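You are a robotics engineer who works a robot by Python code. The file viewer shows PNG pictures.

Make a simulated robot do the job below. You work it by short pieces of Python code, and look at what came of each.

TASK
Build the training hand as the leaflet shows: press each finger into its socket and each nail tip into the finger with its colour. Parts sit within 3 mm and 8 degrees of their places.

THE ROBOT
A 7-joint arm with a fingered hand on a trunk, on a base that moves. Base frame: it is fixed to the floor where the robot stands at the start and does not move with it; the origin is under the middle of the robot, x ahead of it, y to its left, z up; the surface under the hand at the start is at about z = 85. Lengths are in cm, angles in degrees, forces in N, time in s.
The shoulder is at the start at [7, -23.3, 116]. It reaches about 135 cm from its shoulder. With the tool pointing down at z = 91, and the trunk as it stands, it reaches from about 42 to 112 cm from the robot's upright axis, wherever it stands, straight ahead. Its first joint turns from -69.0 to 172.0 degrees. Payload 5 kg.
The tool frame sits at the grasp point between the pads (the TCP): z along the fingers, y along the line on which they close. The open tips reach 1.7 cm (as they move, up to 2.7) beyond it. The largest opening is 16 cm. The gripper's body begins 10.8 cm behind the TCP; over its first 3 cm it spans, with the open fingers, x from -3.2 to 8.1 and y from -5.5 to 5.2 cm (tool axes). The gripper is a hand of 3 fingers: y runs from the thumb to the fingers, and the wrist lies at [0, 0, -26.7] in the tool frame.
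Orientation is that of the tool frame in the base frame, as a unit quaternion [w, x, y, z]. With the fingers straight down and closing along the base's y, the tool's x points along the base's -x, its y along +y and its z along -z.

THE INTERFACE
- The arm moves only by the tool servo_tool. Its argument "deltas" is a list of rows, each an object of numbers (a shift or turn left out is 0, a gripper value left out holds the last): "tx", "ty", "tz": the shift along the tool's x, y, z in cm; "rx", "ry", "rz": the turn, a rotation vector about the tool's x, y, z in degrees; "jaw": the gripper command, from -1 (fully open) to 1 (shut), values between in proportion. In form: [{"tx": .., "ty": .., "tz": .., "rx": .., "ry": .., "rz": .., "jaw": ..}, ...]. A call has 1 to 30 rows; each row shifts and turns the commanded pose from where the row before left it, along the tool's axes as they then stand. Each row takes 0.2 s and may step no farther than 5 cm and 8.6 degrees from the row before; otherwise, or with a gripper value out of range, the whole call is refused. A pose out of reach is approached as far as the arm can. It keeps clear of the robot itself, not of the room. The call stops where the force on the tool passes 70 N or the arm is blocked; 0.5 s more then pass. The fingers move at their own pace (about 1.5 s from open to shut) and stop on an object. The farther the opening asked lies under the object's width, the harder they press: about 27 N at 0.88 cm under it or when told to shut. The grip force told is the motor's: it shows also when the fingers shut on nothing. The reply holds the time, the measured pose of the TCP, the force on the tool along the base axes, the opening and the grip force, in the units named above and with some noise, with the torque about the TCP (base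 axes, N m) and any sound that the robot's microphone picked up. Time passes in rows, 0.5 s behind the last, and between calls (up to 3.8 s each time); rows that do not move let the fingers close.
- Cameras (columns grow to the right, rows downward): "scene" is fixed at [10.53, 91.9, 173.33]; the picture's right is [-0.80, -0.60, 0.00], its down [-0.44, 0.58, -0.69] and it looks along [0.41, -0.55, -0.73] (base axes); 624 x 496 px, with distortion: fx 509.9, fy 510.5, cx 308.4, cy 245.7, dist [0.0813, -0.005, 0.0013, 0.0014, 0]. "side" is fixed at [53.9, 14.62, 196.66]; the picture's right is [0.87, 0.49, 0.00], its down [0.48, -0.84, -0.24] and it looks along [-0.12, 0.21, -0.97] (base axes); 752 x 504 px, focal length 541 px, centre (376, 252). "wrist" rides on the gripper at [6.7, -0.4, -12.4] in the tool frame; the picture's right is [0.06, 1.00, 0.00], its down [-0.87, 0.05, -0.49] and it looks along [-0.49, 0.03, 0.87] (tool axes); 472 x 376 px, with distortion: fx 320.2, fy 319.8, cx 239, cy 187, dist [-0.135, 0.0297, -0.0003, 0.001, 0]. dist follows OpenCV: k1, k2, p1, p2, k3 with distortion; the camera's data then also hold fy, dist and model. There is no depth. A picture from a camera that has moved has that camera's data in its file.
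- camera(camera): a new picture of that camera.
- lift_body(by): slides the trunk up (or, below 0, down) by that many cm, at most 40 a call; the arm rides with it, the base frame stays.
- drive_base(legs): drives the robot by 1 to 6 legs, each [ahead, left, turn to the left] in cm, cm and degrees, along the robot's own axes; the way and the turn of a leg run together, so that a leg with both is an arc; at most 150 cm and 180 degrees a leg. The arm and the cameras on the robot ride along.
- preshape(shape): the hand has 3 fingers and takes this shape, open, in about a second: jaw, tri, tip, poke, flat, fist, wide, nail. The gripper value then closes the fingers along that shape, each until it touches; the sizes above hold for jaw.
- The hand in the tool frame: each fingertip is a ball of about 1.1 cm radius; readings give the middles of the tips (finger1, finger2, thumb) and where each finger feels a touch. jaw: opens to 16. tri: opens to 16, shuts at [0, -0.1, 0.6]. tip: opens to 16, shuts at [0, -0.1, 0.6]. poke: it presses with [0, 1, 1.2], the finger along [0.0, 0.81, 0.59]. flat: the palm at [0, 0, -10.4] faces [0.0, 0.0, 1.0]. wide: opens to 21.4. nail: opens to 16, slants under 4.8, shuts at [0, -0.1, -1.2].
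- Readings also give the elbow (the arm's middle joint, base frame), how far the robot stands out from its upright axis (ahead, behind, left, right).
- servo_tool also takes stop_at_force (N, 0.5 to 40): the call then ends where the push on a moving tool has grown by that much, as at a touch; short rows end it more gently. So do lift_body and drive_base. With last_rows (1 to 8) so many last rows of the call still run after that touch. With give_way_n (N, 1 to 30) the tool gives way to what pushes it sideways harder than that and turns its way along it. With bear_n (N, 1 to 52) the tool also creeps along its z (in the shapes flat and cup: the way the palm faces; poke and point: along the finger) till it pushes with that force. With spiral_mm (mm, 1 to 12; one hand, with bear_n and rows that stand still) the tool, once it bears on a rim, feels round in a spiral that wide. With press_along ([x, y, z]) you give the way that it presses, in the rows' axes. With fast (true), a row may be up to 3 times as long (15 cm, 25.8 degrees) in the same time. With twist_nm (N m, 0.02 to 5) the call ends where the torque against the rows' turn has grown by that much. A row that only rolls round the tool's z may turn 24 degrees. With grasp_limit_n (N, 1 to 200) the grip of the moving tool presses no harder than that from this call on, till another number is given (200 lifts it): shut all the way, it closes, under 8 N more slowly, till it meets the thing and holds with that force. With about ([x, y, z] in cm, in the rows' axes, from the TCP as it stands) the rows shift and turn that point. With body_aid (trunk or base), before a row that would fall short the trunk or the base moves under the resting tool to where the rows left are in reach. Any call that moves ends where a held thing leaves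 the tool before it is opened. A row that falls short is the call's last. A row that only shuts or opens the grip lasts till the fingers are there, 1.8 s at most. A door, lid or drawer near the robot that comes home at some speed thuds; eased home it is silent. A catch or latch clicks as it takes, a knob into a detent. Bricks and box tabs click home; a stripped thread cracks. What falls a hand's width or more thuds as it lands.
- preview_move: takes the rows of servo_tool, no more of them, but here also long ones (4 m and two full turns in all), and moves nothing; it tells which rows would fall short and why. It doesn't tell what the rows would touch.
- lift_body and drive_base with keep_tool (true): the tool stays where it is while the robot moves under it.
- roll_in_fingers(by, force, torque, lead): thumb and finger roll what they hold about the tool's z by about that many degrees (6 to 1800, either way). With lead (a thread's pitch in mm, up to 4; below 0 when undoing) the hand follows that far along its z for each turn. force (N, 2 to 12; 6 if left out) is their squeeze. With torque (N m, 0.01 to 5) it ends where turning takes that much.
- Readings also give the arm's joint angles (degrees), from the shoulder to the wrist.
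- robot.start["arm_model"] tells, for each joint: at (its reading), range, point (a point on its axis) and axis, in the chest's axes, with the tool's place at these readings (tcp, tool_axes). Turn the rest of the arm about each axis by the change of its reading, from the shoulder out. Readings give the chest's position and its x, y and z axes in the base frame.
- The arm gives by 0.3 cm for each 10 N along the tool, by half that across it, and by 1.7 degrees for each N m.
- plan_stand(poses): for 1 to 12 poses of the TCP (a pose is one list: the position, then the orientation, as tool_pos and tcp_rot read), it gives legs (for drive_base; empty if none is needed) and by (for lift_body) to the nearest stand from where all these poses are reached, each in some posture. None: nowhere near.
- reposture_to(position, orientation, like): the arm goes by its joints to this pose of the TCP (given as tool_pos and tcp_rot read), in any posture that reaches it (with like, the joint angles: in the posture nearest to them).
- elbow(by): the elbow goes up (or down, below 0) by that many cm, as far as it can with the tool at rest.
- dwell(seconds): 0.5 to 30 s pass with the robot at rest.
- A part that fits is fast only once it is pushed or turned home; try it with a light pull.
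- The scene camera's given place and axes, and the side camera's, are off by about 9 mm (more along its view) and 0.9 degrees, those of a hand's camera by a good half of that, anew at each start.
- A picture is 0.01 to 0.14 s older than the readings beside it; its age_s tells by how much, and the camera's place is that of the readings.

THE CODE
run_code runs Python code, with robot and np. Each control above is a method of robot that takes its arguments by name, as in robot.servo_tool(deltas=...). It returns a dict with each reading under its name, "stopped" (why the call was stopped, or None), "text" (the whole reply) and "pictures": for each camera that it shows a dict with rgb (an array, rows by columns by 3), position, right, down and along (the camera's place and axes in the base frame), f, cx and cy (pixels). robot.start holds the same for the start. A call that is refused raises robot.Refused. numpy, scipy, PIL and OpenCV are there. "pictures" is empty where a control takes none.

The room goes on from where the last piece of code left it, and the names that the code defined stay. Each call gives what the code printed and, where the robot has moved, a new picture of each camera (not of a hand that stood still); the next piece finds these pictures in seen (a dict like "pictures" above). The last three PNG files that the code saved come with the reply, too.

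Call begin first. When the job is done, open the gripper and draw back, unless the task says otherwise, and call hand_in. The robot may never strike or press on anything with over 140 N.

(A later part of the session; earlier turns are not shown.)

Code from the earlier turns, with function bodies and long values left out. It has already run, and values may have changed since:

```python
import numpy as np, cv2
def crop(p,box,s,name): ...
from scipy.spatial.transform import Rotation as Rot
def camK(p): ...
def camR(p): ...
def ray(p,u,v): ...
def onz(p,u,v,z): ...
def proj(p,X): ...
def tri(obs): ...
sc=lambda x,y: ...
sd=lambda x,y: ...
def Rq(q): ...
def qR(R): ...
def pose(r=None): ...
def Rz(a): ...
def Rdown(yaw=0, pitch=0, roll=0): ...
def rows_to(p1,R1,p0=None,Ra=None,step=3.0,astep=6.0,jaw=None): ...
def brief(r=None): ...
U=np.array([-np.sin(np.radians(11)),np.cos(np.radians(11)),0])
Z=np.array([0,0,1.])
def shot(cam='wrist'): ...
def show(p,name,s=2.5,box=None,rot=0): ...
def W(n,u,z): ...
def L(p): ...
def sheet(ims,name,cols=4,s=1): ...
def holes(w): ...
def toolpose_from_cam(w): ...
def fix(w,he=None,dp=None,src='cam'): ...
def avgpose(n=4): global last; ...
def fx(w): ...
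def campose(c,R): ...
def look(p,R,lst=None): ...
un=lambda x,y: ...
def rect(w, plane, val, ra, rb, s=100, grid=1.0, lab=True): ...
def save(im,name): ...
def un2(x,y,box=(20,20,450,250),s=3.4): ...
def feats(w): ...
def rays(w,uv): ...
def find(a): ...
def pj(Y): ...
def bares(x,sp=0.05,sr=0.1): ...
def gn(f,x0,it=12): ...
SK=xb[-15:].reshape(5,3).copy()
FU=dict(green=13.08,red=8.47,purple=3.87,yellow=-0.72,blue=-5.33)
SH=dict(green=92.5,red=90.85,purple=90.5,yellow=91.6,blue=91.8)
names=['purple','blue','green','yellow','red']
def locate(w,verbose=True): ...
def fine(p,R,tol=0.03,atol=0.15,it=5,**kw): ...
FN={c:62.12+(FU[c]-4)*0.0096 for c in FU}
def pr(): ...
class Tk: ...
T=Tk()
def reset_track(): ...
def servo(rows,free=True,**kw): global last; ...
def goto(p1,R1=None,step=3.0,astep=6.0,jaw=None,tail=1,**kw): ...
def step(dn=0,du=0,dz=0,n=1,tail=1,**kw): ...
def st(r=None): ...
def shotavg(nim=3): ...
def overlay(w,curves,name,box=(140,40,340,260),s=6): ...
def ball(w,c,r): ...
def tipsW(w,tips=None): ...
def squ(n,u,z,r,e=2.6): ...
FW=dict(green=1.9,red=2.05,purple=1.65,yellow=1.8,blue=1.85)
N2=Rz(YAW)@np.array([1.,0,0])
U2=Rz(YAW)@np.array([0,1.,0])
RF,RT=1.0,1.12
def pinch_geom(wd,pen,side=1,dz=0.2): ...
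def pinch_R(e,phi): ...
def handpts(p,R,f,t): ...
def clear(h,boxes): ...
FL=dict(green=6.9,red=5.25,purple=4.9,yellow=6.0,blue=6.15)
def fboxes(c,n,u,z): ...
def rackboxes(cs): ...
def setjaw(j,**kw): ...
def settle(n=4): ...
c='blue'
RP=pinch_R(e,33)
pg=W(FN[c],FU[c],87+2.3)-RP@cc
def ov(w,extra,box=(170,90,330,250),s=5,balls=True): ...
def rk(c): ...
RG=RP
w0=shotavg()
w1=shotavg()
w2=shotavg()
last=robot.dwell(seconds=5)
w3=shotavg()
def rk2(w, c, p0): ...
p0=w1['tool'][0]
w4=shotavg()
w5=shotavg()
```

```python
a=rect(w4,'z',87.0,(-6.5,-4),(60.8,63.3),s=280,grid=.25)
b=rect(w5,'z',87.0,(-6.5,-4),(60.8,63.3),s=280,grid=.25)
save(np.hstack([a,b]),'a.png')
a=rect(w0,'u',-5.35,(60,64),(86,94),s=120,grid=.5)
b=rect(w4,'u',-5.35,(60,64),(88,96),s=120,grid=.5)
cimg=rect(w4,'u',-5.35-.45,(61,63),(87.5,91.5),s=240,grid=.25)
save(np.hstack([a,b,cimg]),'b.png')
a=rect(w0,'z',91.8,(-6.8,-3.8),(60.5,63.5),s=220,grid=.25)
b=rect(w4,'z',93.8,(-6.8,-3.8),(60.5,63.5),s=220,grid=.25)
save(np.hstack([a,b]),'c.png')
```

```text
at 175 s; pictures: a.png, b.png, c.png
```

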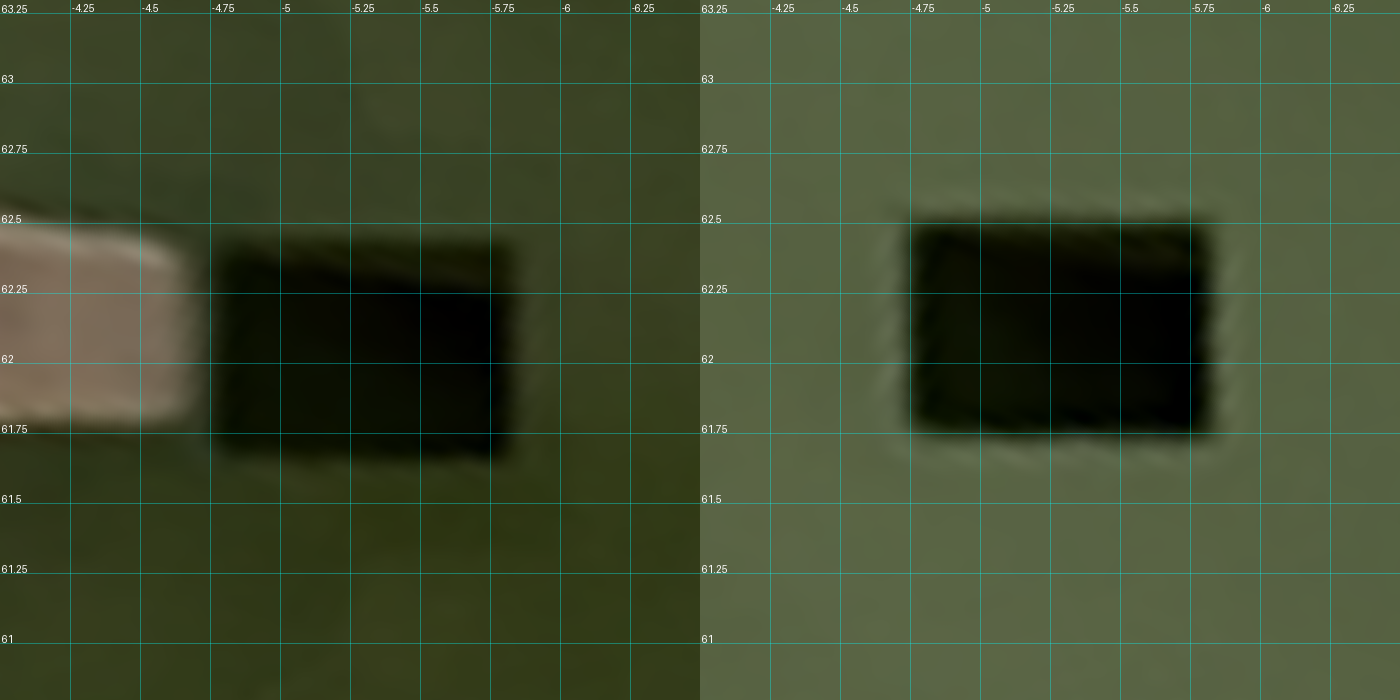

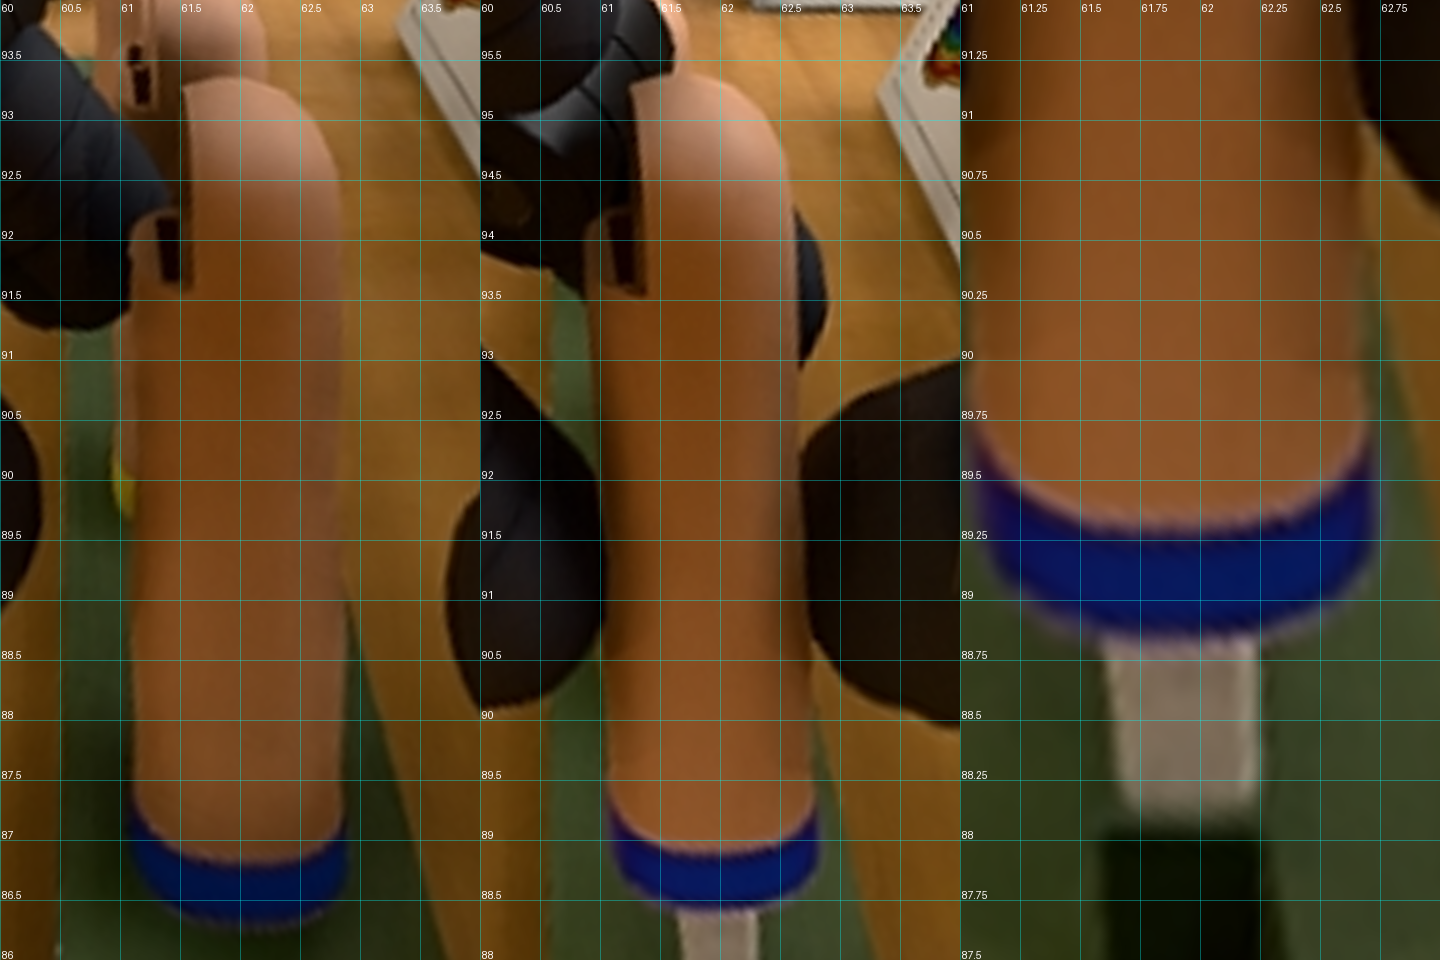

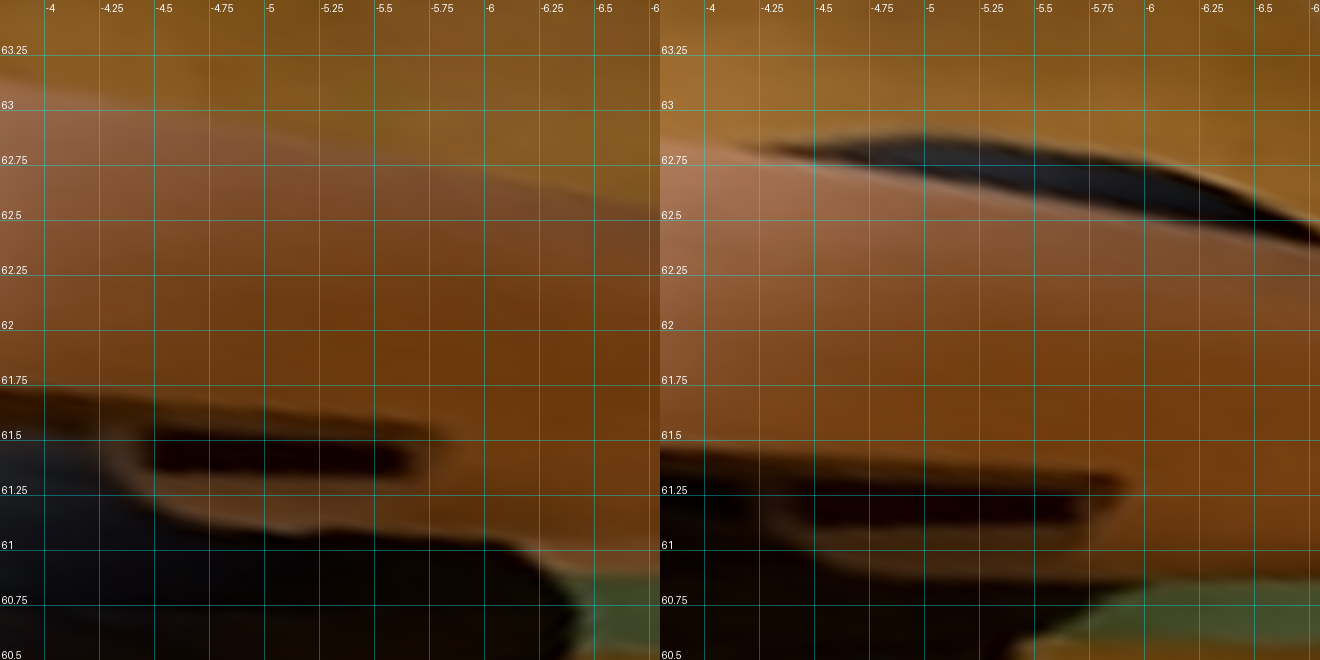

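```python
BASE=np.c_[N2,U2,Z]
def rv(n=0,u=0,z=0): return Rot.from_rotvec(W(n,u,z),degrees=True).as_matrix()
def setheld(w,tipW,Rpart):
    global G
    p,R=w['tool']; G=(R.T@(tipW-p),R.T@Rpart)
def toolfor(tipW,Rpart=None):
    Rpart=BASE if Rpart is None else Rpart
    R=Rpart@G[1].T; return tipW-R@G[0],R
def tipnow(pose_=None):
    p,R=pose_ or (T.p,T.R); return p+R@G[0],R@G[1]
def boxc(c0,Rp,hn,hu,h,col):
    cs=np.array([[-hn,-hu],[hn,-hu],[hn,hu],[-hn,hu],[-hn,-hu]])
    lo=c0+np.c_[cs,np.zeros(5)]@Rp.T
    out=[(lo,col)]
    if h: out+=[(np.array([a,a+h*Rp[:,2]]),col) for a in lo[:2]]
    return out
# top leans to -n by 2.3 (about -u), to -u by 1.6 (about +n)
setheld(w4,W(61.97,-5.22,88.15),rv(1.6,-2.3,0.7)@BASE)
c='blue'; sk=SK[names.index(c)]
p,R=toolfor(sk+1.5*Z); RG=R
goto(T.p+np.array([0,0,109-T.p[2]]),R,step=2)
goto(p+3*Z,R,step=2); goto(p,R,step=1); settle(8); goto(p,R); st()
w=shotavg()
def sockov(w,c,box=(175,45,285,155),s=8):
    tp,Rp=tipnow(w['tool'])
    return ov(w,sum([boxc(SK[i],BASE,.325,.475,0,'lime') for i in range(5)],[])+boxc(tp,Rp,.3,.45,.7,'red'),box=box,s=s,balls=False)
save(sockov(w,c),'a.png')
sheet([shot('scene')['rgb'][215:315,255:355]],'b.png',cols=1,s=9)
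```

```text
cmd [ 57.98  33.4  105.04] nuz [ 57.95  33.41 105.13] rot [-0.24 -0.15  0.05] F [-0.16 -0.28 -0.1 ] T [ 0.01 -0.02  0.02] open 0.76 ff 6.5 [[1.47, 1.73, 0.56], [-1.53, 0.81, 0.52], [-0.02, -1.55, 0.49]] ['touch: [[1.06, 0.98, 0.54], -, [0.41, -0.67, 0.62]]']
at 187 s; pictures: scene, wrist, side, a.png, b.png
```

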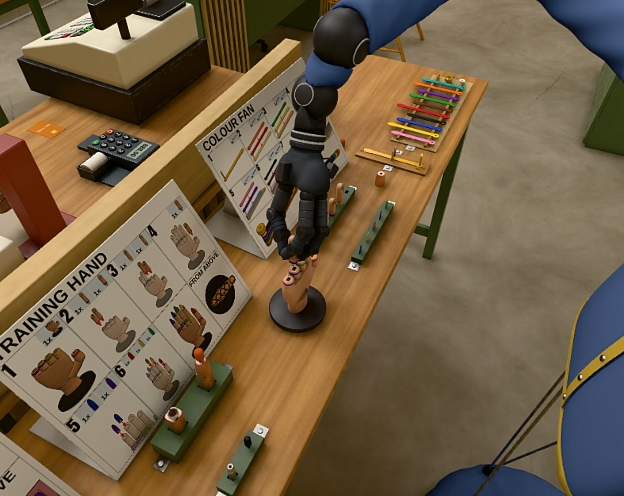

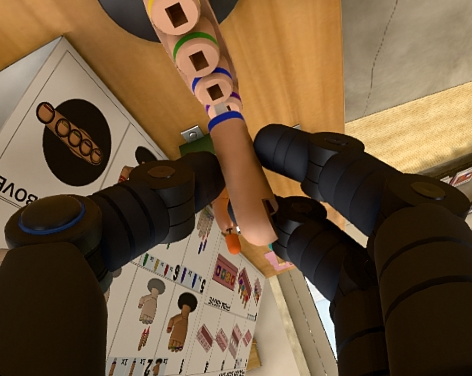

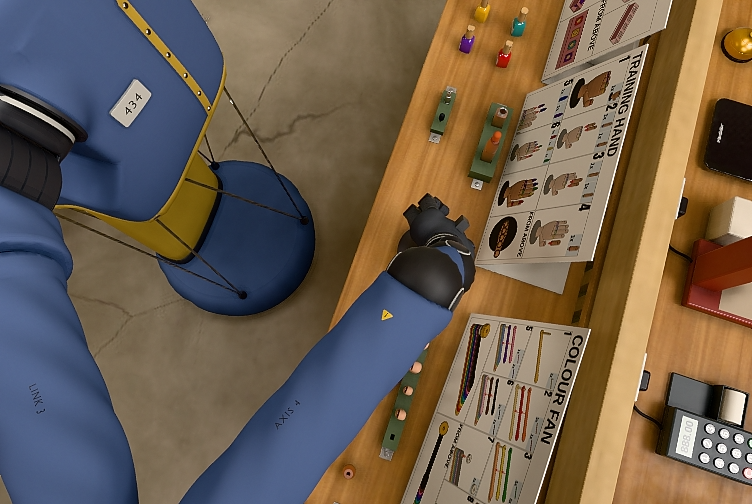

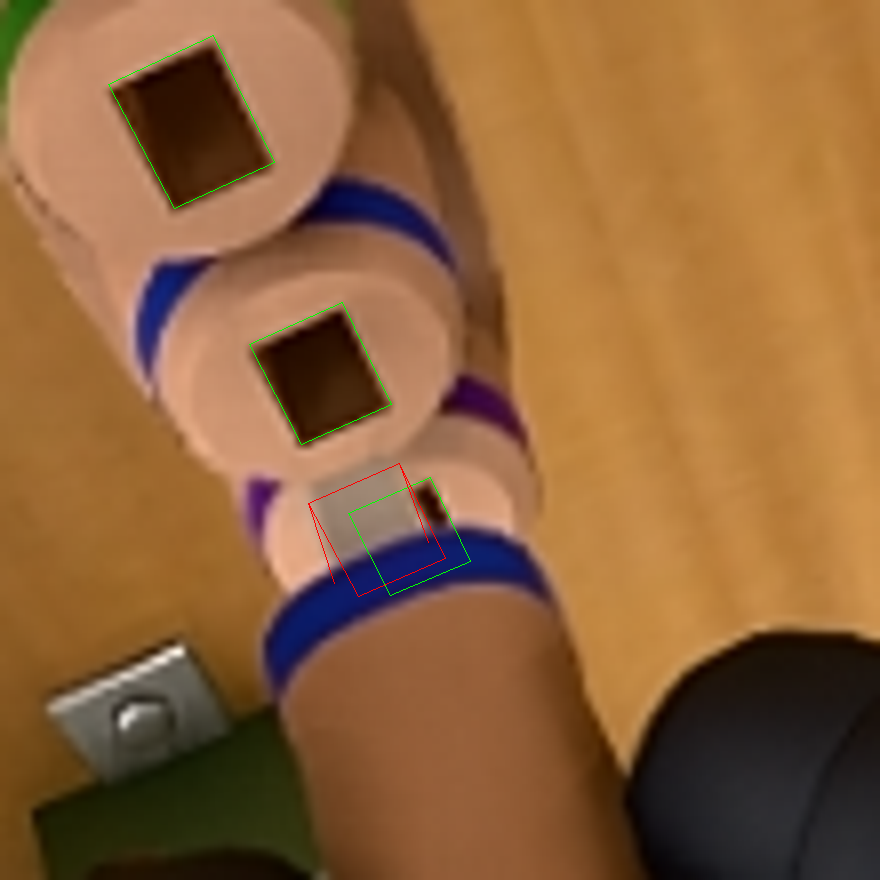

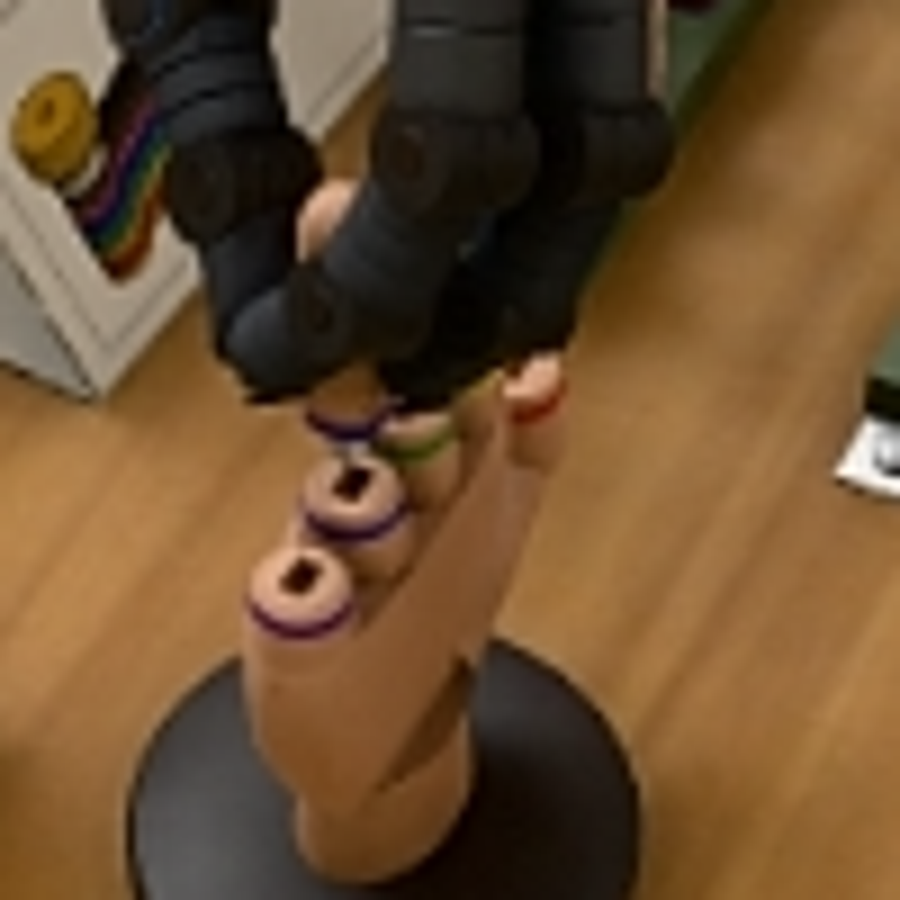

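```python
def F(): return L(np.array(last.get('mean force',last['ft_force'])))
def descend(dist,stepz=0.1,fmax=2.0,ref=None):
    for i in range(int(round(dist/stepz))):
        step(dz=-stepz,tail=3,free=False)
        tp=L(tipnow()[0]); print('tip',tp,'depth %.2f'%((ref if ref is not None else 0)-tp[2]),'read',L(pose()[0])-L(T.p),'F',F(),last['opening'],last['finger_force'],[l for l in last['text'].split('\n') if l.split(':')[0] not in KNOWN])
        if abs(F()[2])>fmax or last['stopped']: return False
    return True
KNOWN={l.split(':')[0] for l in last['text'].split('\n')}|{'mean force','touch',"joints allow a turn about the tool's z of"}
p,R=toolfor(sk+0.25*Z); goto(p,R,step=.5); w=shotavg(); i1=sockov(w,c,box=(190,70,270,150),s=9)
descend(0.6,ref=sk[2]); w=shotavg(); i2=sockov(w,c,box=(190,70,270,150),s=9)
save(np.hstack([i1,i2]),'a.png')
```

```text
tip [57.43 33.08 99.77] depth -0.16 read [-0.08  0.04 -0.1 ] F [-0.29 -0.32  0.28] 0.76 6.1 []
tip [57.43 33.08 99.67] depth -0.06 read [ 0.07 -0.01  0.01] F [ 0.2  -0.17  0.19] 0.76 5.9 []
tip [57.43 33.08 99.57] depth 0.04 read [ 0.09  0.05 -0.04] F [-0.3  -0.33  0.  ] 0.76 5.9 []
tip [57.43 33.08 99.47] depth 0.14 read [-0.02  0.04 -0.09] F [-0.1  -0.35  0.34] 0.76 6.0 []
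tip [57.43 33.08 99.37] depth 0.24 read [-0.09  0.03  0.02] F [ 0.1  -0.41 -0.34] 0.76 6.2 []
tip [57.43 33.08 99.27] depth 0.34 read [ 0.11 -0.03 -0.03] F [-0.11 -0.81  0.46] 0.76 5.8 []
at 194 s; pictures: scene, wrist, side, a.png
```

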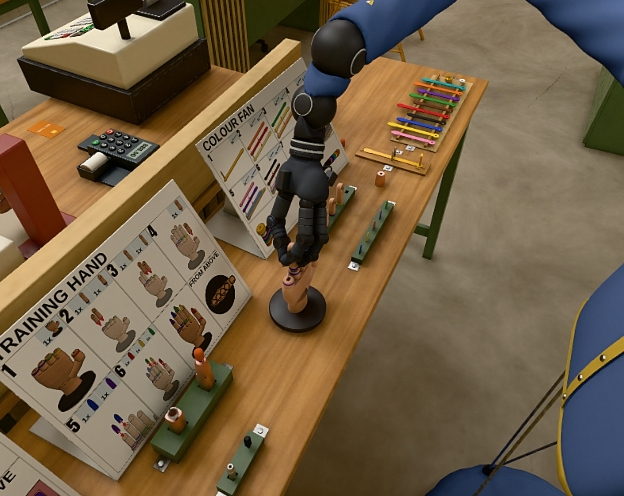

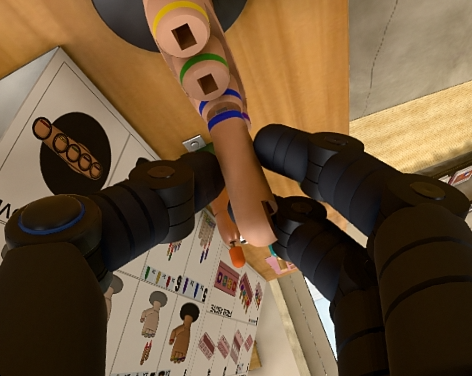

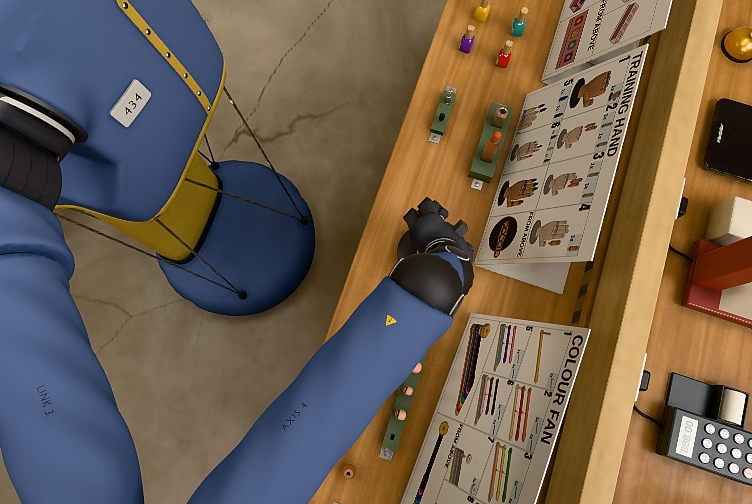

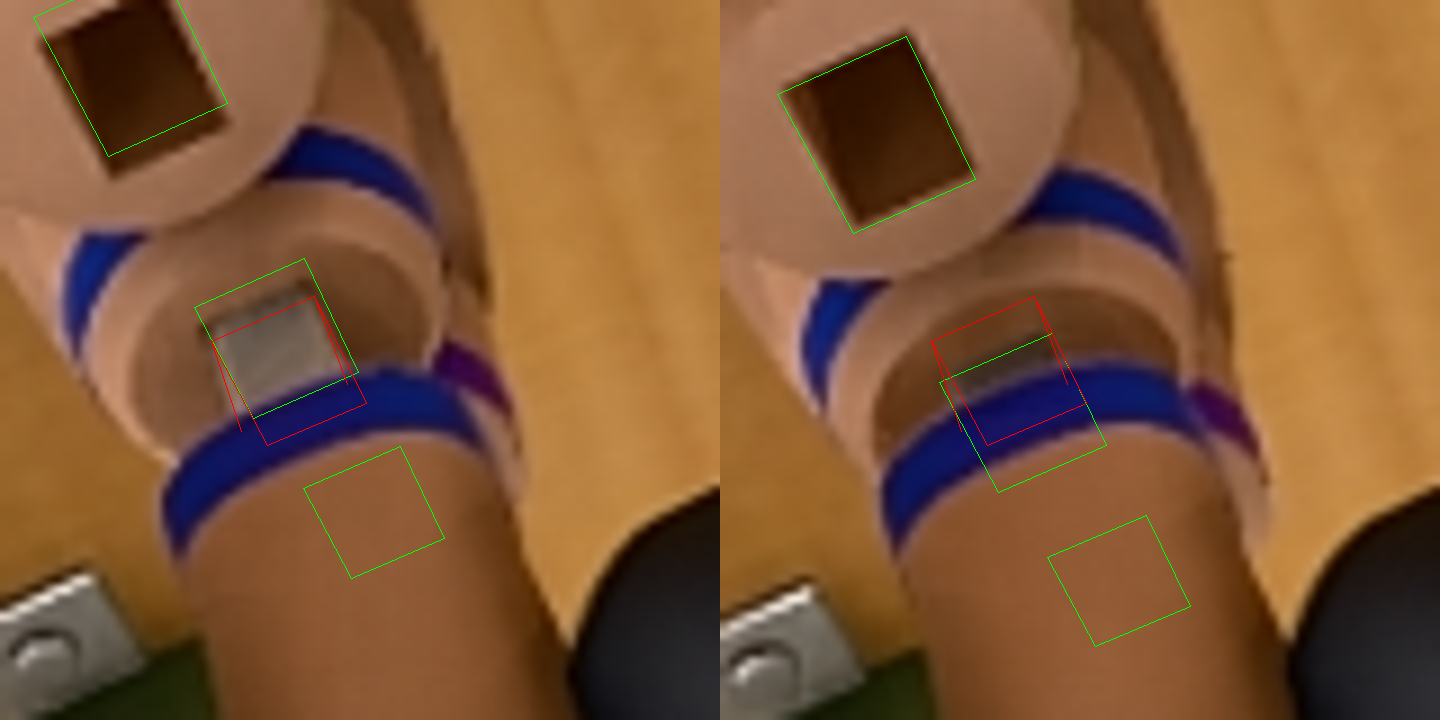

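```python
descend(0.9,ref=sk[2],fmax=4); w=shotavg(); i2=sockov(w,c,box=(170,70,300,260),s=6); save(i2,'a.png'); print(last['text'])
```

```text
tip [57.43 33.08 99.17] depth 0.44 read [ 0.01 -0.02 -0.05] F [-0.07 -0.3   0.9 ] 0.76 5.4 []
tip [57.43 33.08 99.07] depth 0.54 read [0.12 0.11 0.04] F [-0.46 -0.79  0.87] 0.76 5.9 []
tip [57.43 33.08 98.97] depth 0.64 read [ 0.13  0.09 -0.  ] F [-0.62 -1.16  1.28] 0.76 6.1 []
tip [57.43 33.08 98.87] depth 0.74 read [ 0.16 -0.02  0.01] F [-0.7  -0.41  0.69] 0.76 6.1 []
tip [57.43 33.08 98.77] depth 0.84 read [ 0.09 -0.03  0.1 ] F [-0.51 -0.32  1.46] 0.76 6.1 []
tip [57.43 33.08 98.67] depth 0.94 read [ 0.05 -0.04  0.16] F [-1.01 -0.83  3.47] 0.77 6.0 ['heard: snap']
tip [57.43 33.08 98.57] depth 1.04 read [0.04 0.06 0.1 ] F [-0.59 -1.13  5.58] 0.78 6.7 []
t: 200.2
tool_pos: [50.57, 43.92, 102.59]
tcp_rot: [0.087, -0.593, 0.757, 0.26]
ft_force: [-0.8, -0.8, 5.5]
mean force: [-0.36, -1.22, 5.58]
wrist_torque: [0.03, 0.04, 0.02]
opening: 0.78
finger_force: 6.7
shape: tip
fingertips: [[1.43, 1.88, 0.58], [-1.53, 0.81, 0.52], [0.02, -1.49, 0.42]]
touch: [[1.14, 0.92, 0.57], -, [0.47, -0.6, 0.49]]
joint angles: [106.6, 43.0, -109.4, 118.7, -46.9, 18.1, 16.1]
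elbow: [45.48, -14.72, 142.4]
joints allow a turn about the tool's z of: [160.0, -190.0]
trunk travel left (down, up): [-70.0, 24.0]
robot x, y, heading: [-14.23, 34.0, 10.9]
stands out: [72.9, 28.0, 28.0, 68.6]
chest position: [-13.62, 33.5, 131.08]
chest axes: [[0.9815, 0.1912, -0.0039], [-0.1912, 0.9815, 0.0039], [0.0046, -0.0031, 1.0]]
at 200 s; pictures: scene, wrist, side, a.png
```

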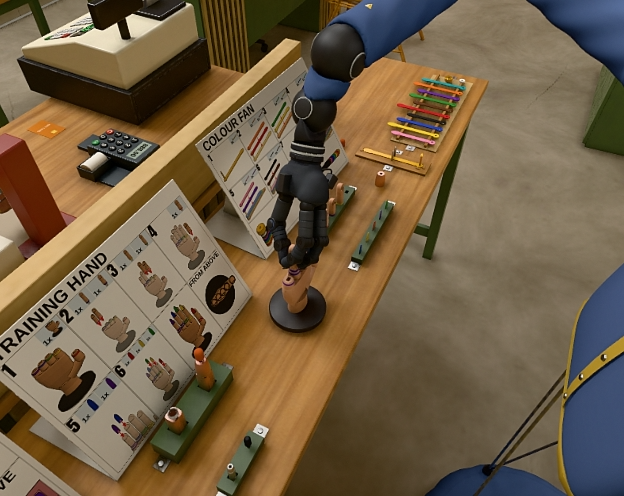

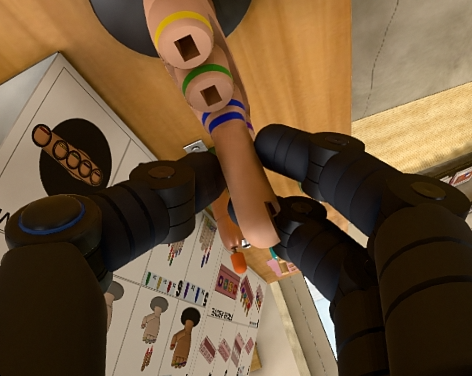

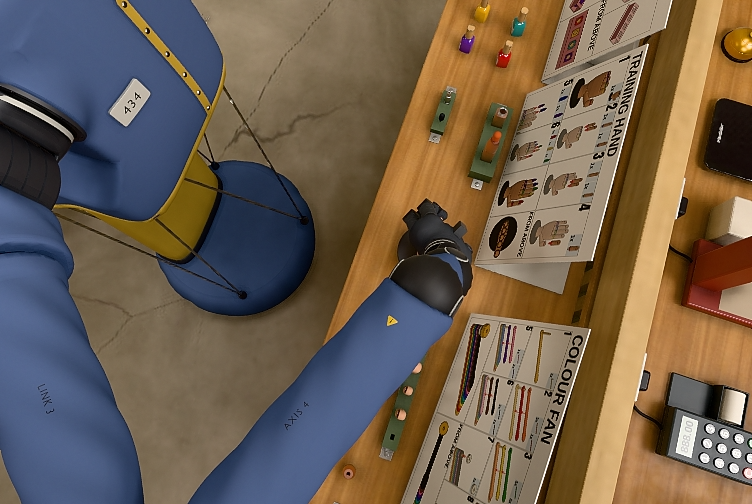

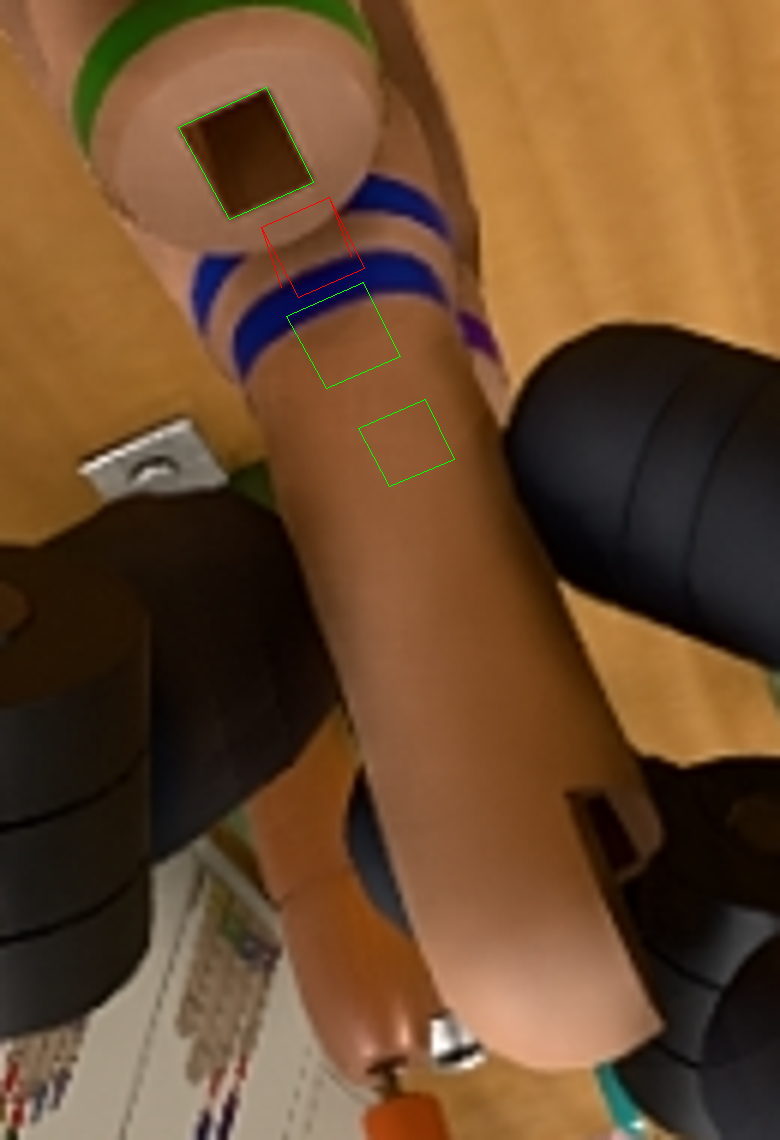

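```python
descend(0.1,ref=sk[2],fmax=12)
for i in range(5):
    step(dz=0.1,tail=3,free=False); print(L(tipnow()[0]),F(),[l for l in last['text'].split('\n') if l.split(':')[0] not in KNOWN])
    if F()[2]<-1.5: break
step(dz=-0.08,tail=2,free=False);print(F())
setjaw(0.62,free=False);st()
step(dz=3,n=6,stop_at_force=4);st()
step(dz=4,n=3);st()
last=robot.dwell(seconds=1)
w=shotavg(); 
def asm(c):
    s_=L(SK[names.index(c)]); return [(squ(s_[0],s_[1],s_[2]+h,FW[c]/2),'yellow') for h in (0,FL[c]-1.3)]
save(ov(w,asm(c),box=(130,0,330,200),s=5),'a.png')
```

```text
tip [57.43 33.08 98.47] depth 1.14 read [0.04 0.06 0.2 ] F [-0.9  -1.11  5.67] 0.78 6.2 []
[57.43 33.08 98.57] [ 1.17 -1.17  4.9 ] []
[57.43 33.08 98.67] [-0.41 -1.11  4.37] []
[57.43 33.08 98.77] [-1.04 -1.71  0.2 ] []
[57.43 33.08 98.87] [-1.19 -2.68 -1.77] []
[-1.25 -2.56 -0.28]
cmd [ 57.98  33.4  102.71] nuz [ 57.97  33.51 102.74] rot [0.17 0.08 0.  ] F [-0.34 -0.94  0.12] T [-0.   -0.02 -0.04] open 2.98 ff 0.2 [[1.48, 2.55, 0.65], [-1.45, 2.39, 0.56], [-0.01, -2.64, 0.48]] []
cmd [ 57.97  33.43 105.7 ] nuz [ 57.92  33.52 105.64] rot [0.17 0.08 0.  ] F [-0.49 -0.41 -0.2 ] T [-0.01 -0.02  0.  ] open 3.02 ff 0.0 [[1.48, 2.55, 0.65], [-1.52, 2.55, 0.6], [-0.01, -2.64, 0.48]] []
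cmd [ 57.99  33.44 109.68] nuz [ 58.09  33.5  109.63] rot [0.17 0.08 0.  ] F [ 0.16  0.28 -0.7 ] T [-0.   -0.01 -0.02] open 3.02 ff 0.1 [[1.48, 2.55, 0.65], [-1.52, 2.55, 0.6], [-0.01, -2.64, 0.48]] []
at 211 s; pictures: scene, wrist, side, a.png
```

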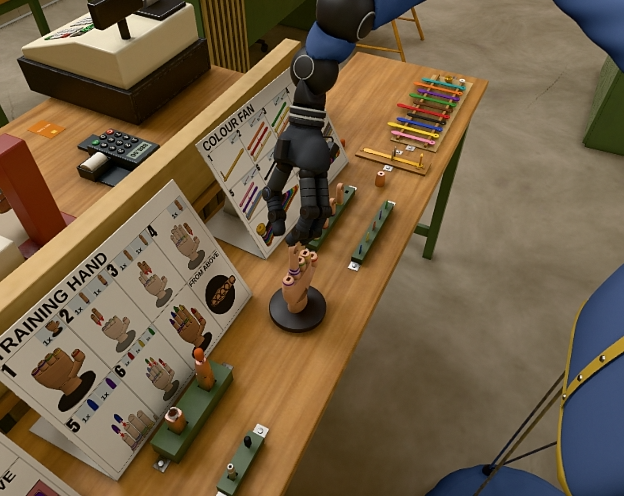

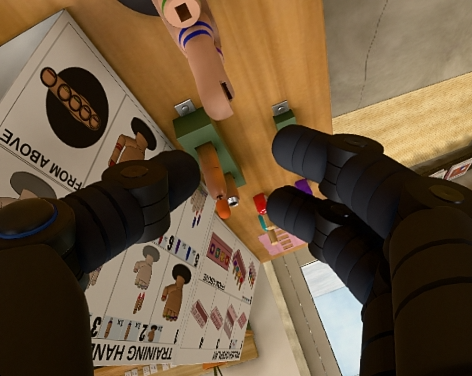

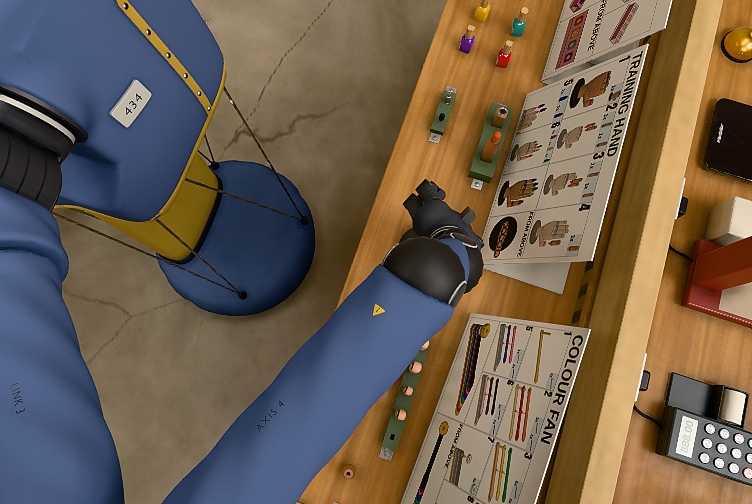

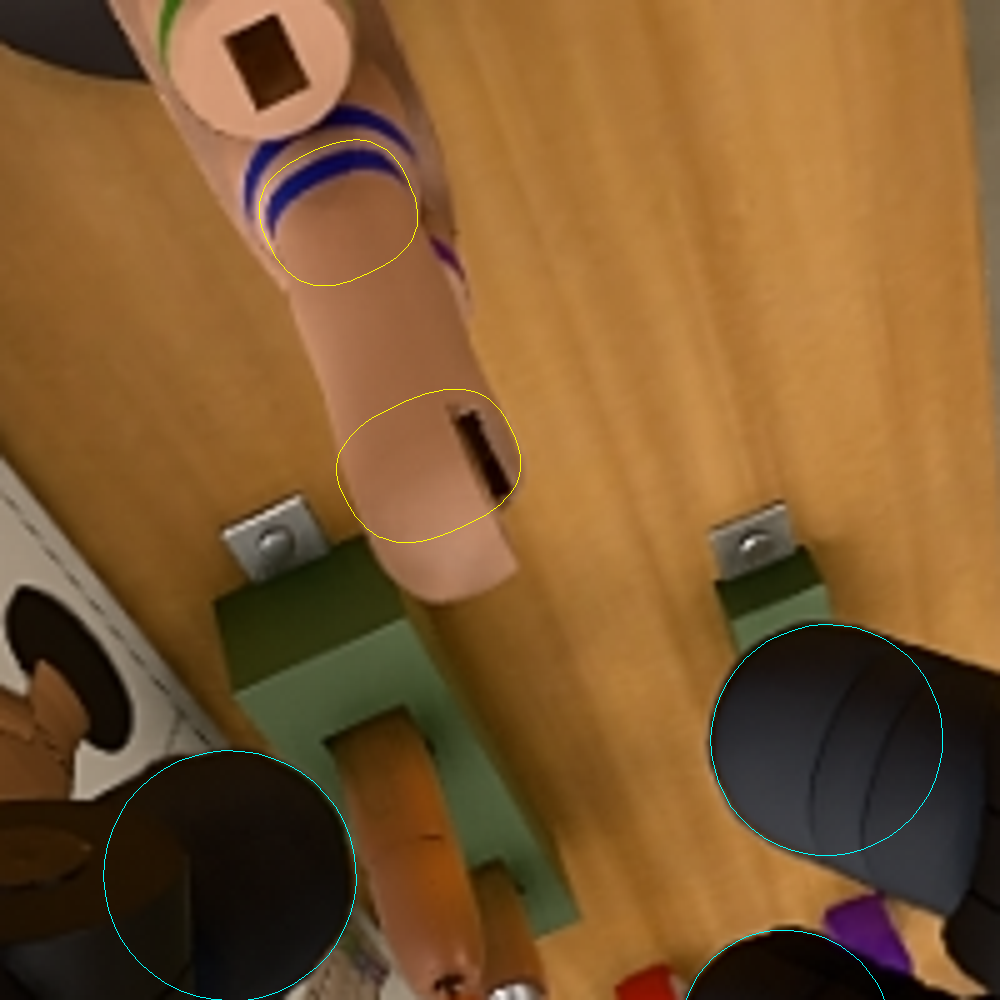

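```python
def pinch_geom(wd,pen=0.27,side=1,dz=0.17,yo=0.12):
    Dc=RF+RT+wd-pen; dy=np.sqrt(Dc**2-1.5**2-dz**2)
    f=np.array([1.5*side,dy/2+yo,0.59]); t=np.array([0,-dy/2+yo,0.59-dz])
    e=(f-t)/Dc; c=t+e*(RT+wd/2-pen/2)
    return f,t,e,c
def handboxes(cs,nails=()):
    b={'palm':((56,24,85),(58.8,36.7,95.6)),'palm2':((56.2,27.3,85),(58.6,36.6,99.0)),'palm3':((56.3,27.3,85),(58.5,34.2,99.8))}
    for c in cs:
        s_=L(SK[names.index(c)]); b.update(fboxes(c,*s_))
        if c in nails: b[c+'_nail']=((s_[0]-FW[c]/2+.2,s_[1]-.6,s_[2]),(s_[0]-FW[c]/2+.42,s_[1]+.6,s_[2]+FL[c]+1.3))
    return b
c='purple'
f,t,e,cc=pinch_geom(1.58)
for phi in (25,30,35):
    R=pinch_R(e,phi); p=W(FN[c],FU[c],87+2.3)-R@cc; p2=SK[0]+2.3*Z-R@cc
    op=lambda y:(np.array([1.5,y,.6]),np.array([0,-y-.15,.48]))
    print(phi,clear(handpts(p,R,f,t),rackboxes(['yellow','red','green']))[:3],[min(clear(handpts(p+dz*Z,R,*op(y)),rackboxes(['yellow','red','green']))[0] for dz in (0,1,2,3)) for y in (2,2.5)])
    print('   ',clear(handpts(p2,R,f,t),handboxes(['blue']))[:3],[min(clear(handpts(p2+dz*Z,R,*op(y)),handboxes(['blue','purple']))[0] for dz in (0,1,2,3,4)) for y in (2,2.5)])
```

```text
25 [(0.03, 'f2', 'red_lo'), (0.05, 'f2', 'red_up'), (1.19, 'th', 'rack')] [(-0.09, 'f2', 'red_lo'), (-0.22, 'f2', 'red_lo')]
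    [(0.49, 'th', 'blue_lo'), (0.49, 'th', 'blue_up'), (0.56, 'f1', 'blue_lo')] [(0.13, 'f1', 'purple_lo'), (0.58, 'f1', 'purple_lo')]
30 [(0.19, 'f2', 'red_lo'), (0.19, 'f2', 'red_up'), (1.19, 'th', 'rack')] [(0.06, 'f2', 'red_lo'), (-0.1, 'f2', 'red_lo')]
    [(0.48, 'th', 'blue_lo'), (0.48, 'th', 'blue_up'), (0.56, 'f1', 'blue_lo')] [(0.13, 'f1', 'purple_lo'), (0.58, 'f1', 'purple_lo')]
35 [(0.33, 'f2', 'red_lo'), (0.33, 'f2', 'red_up'), (1.19, 'th', 'rack')] [(0.2, 'f2', 'red_lo'), (0.05, 'f2', 'red_lo')]
    [(0.48, 'th', 'blue_lo'), (0.48, 'th', 'blue_up'), (0.56, 'f1', 'blue_lo')] [(0.13, 'f1', 'purple_lo'), (0.58, 'f1', 'purple_lo')]
at 211 s; pictures: none, as the robot has not moved
```

```python
def rest(s=1.0):
    global last
    last=robot.dwell(seconds=s); return last
def approach(c,wd,phi,gh=2.3,side=1,jaw=0.65,du=0):
    global RG,pg,RP
    f,t,e,cc=pinch_geom(wd,side=side); RP=pinch_R(e,phi); pg=W(FN[c],FU[c]+du,87+gh)-RP@cc; RG=RP
    if T.p[2]<110 and T.p@U>18: goto(np.r_[T.p[:2],111],step=2)
    goto(np.r_[pg[:2],max(T.p[2],100)],RP,jaw=jaw)
    goto(pg+9*Z,RP);settle(8);goto(pg+6*Z,RP,step=1);rest();st()
    return shotavg()
c='purple'
wa=approach(c,1.58,35)
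goto(pg+3*Z,RP,step=.8,stop_at_force=3);st()
goto(pg,RP,step=.8,stop_at_force=3);rest();st()
w0=shotavg()
save(np.hstack([ov(wa,rk(c),box=(150,30,310,190)),ov(w0,rk(c))]),'a.png')
```

```text
cmd [62.65  4.08 96.05] nuz [62.69  3.95 96.05] rot [ 0.02 -0.1   0.11] F [ 0.17  0.11 -0.11] T [ 0.03  0.   -0.03] open 2.82 ff 0.0 [[1.56, 2.44, 0.57], [-1.48, 2.49, 0.66], [-0.03, -2.66, 0.5]] []
cmd [62.66  4.1  93.04] nuz [62.82  4.1  92.95] rot [ 0.04 -0.07  0.02] F [ 0.08  0.39 -1.  ] T [-0.   -0.02  0.02] open 2.82 ff 0.1 [[1.56, 2.44, 0.57], [-1.48, 2.49, 0.66], [-0.03, -2.66, 0.5]] []
cmd [62.66  4.09 90.04] nuz [62.78  4.07 89.96] rot [ 0.15 -0.07  0.19] F [ 0.01  0.22 -0.01] T [ 0.04 -0.02 -0.02] open 2.82 ff 0.1 [[1.56, 2.44, 0.57], [-1.48, 2.49, 0.66], [-0.03, -2.66, 0.5]] []
at 227 s; pictures: scene, wrist, side, a.png
```

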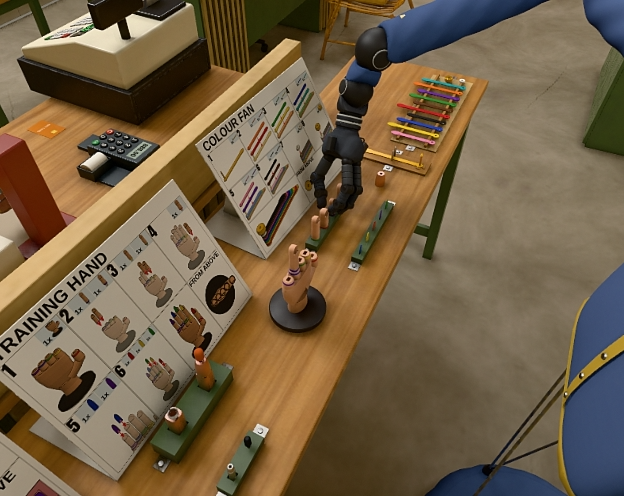

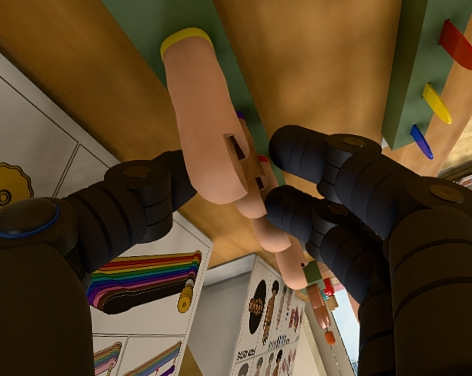

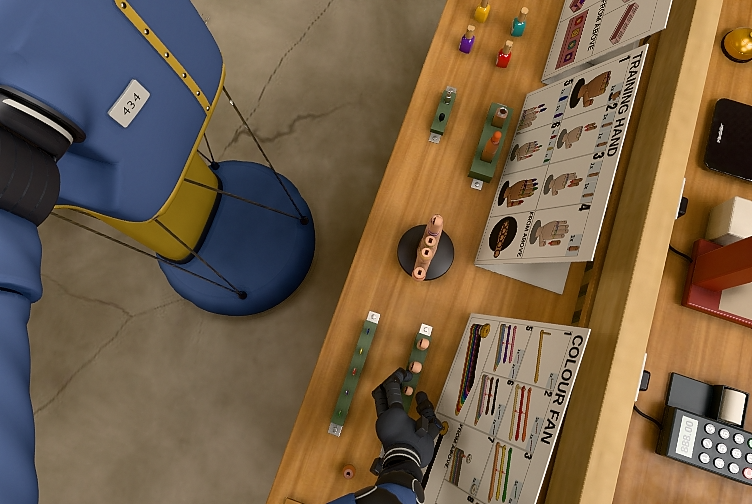

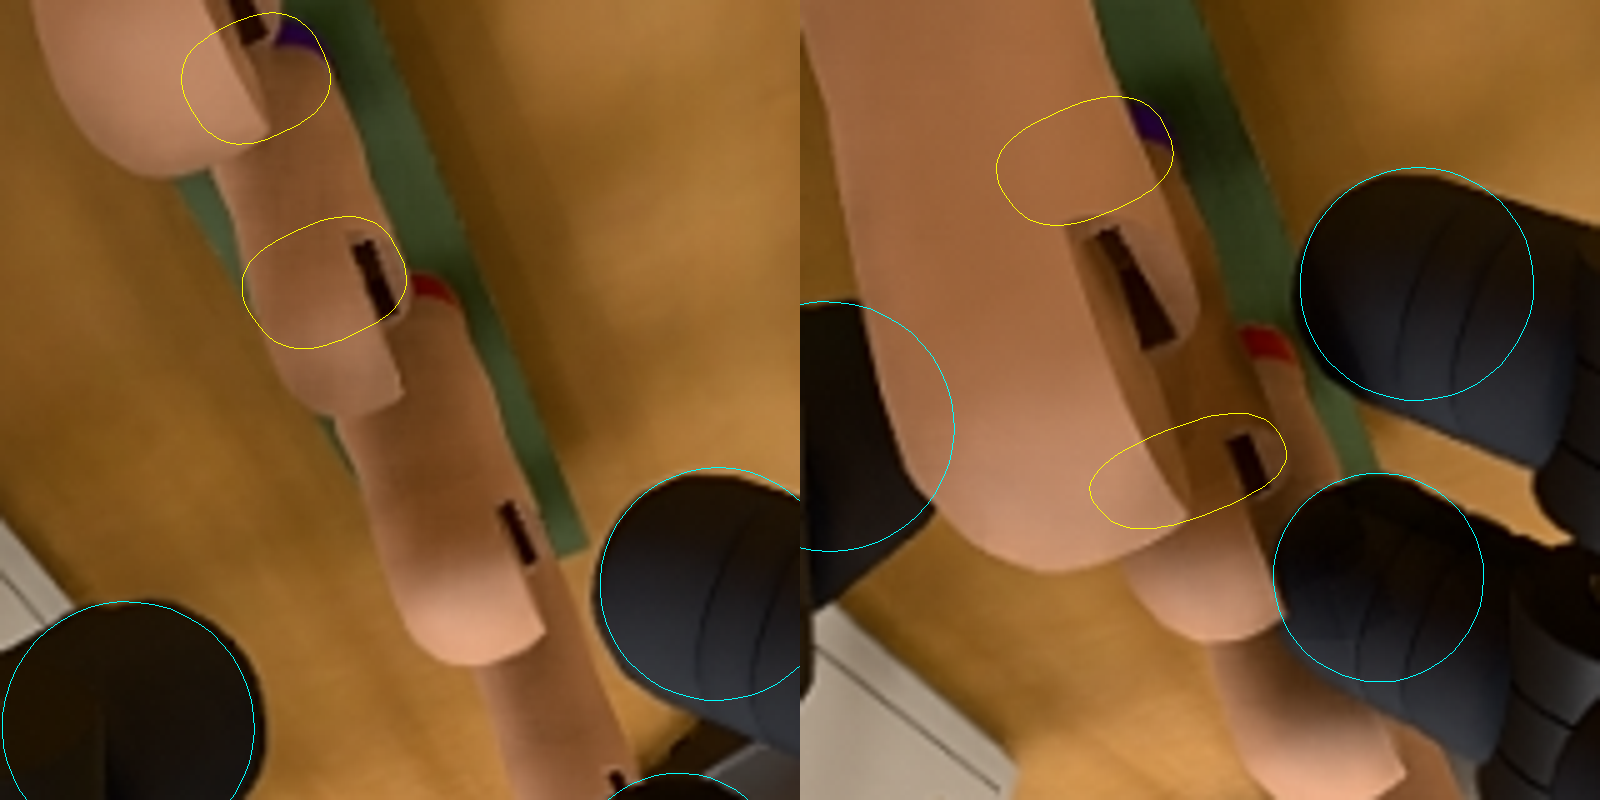

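```python
def grab(lim=6,pre=0.74):
    setjaw(pre)
    servo([{'jaw':1},{},{},{}],grasp_limit_n=lim,free=False);st()
    return shotavg()
w1=grab()
step(dz=1.5,n=5,stop_at_force=4);st()
step(dz=6,n=4);rest();st()
w5=shotavg()
def held_views(c,w0,w1,w5):
    dz=w5['tool'][0][2]-w1['tool'][0][2]; n0,u0=FN[c],FU[c]; H=FL[c]+2.3
    ims=[rect(w,'u',u0,(n0-1.5,n0+1.501),(85.5+d,85.5+d+H+.001),s=130,grid=.5) for w,d in ((w0,0),(w1,0),(w5,dz))]
    save(np.hstack(ims),'a.png')
    ims=[rect(w,'z',SH[c]+.1+d,(u0-1.25,u0+1.251),(n0-1.5,n0+.501),s=200,grid=.25) for w,d in ((w0,0),(w5,dz))]
    ims.append(rect(w5,'u',u0-.45,(n0-1,n0+1.001),(85.7+dz,87.701+dz),s=200,grid=.25))
    save(np.hstack(ims),'b.png'); print('dz',dz,'shift',L(w5['tool'][0]-w1['tool'][0]))
held_views(c,w0,w1,w5)
```

```text
cmd [62.66  4.09 90.04] nuz [62.77  4.06 89.96] rot [ 0.09 -0.17 -0.01] F [-0.15 -0.07 -0.1 ] T [ 0.    0.   -0.01] open 0.5 ff 6.1 [[1.48, 1.79, 0.7], [-1.53, 0.64, 0.61], [0.06, -1.29, 0.45]] ['touch: [[1.09, 0.99, 0.54], [-0.83, 0.98, -0.59], [0.57, -0.46, 0.51]]']
cmd [62.64  4.11 91.56] nuz [62.56  4.19 91.7 ] rot [ 0.09 -0.17 -0.01] F [-0.12  0.43 -0.8 ] T [0.01 0.02 0.02] open 0.5 ff 6.2 [[1.51, 1.73, 0.73], [-1.53, 0.64, 0.61], [0.06, -1.29, 0.45]] ['touch: [[1.04, 0.96, 0.58], -, [0.48, -0.5, 0.48]]']
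cmd [62.67  4.1  97.56] nuz [62.77  4.04 97.56] rot [ 0.09 -0.17 -0.01] F [-0.14  0.07  0.09] T [-0.   -0.01 -0.01] open 0.42 ff 5.7 [[1.51, 1.73, 0.73], [-1.53, 0.64, 0.61], [-0.02, -1.4, 0.52]] ['touch: [[1.1, 0.95, 0.6], -, [0.54, -0.53, 0.58]]']
dz 7.521419050856309 shift [0.01 0.   7.52]
at 233 s; pictures: scene, wrist, side, a.png, b.png
```

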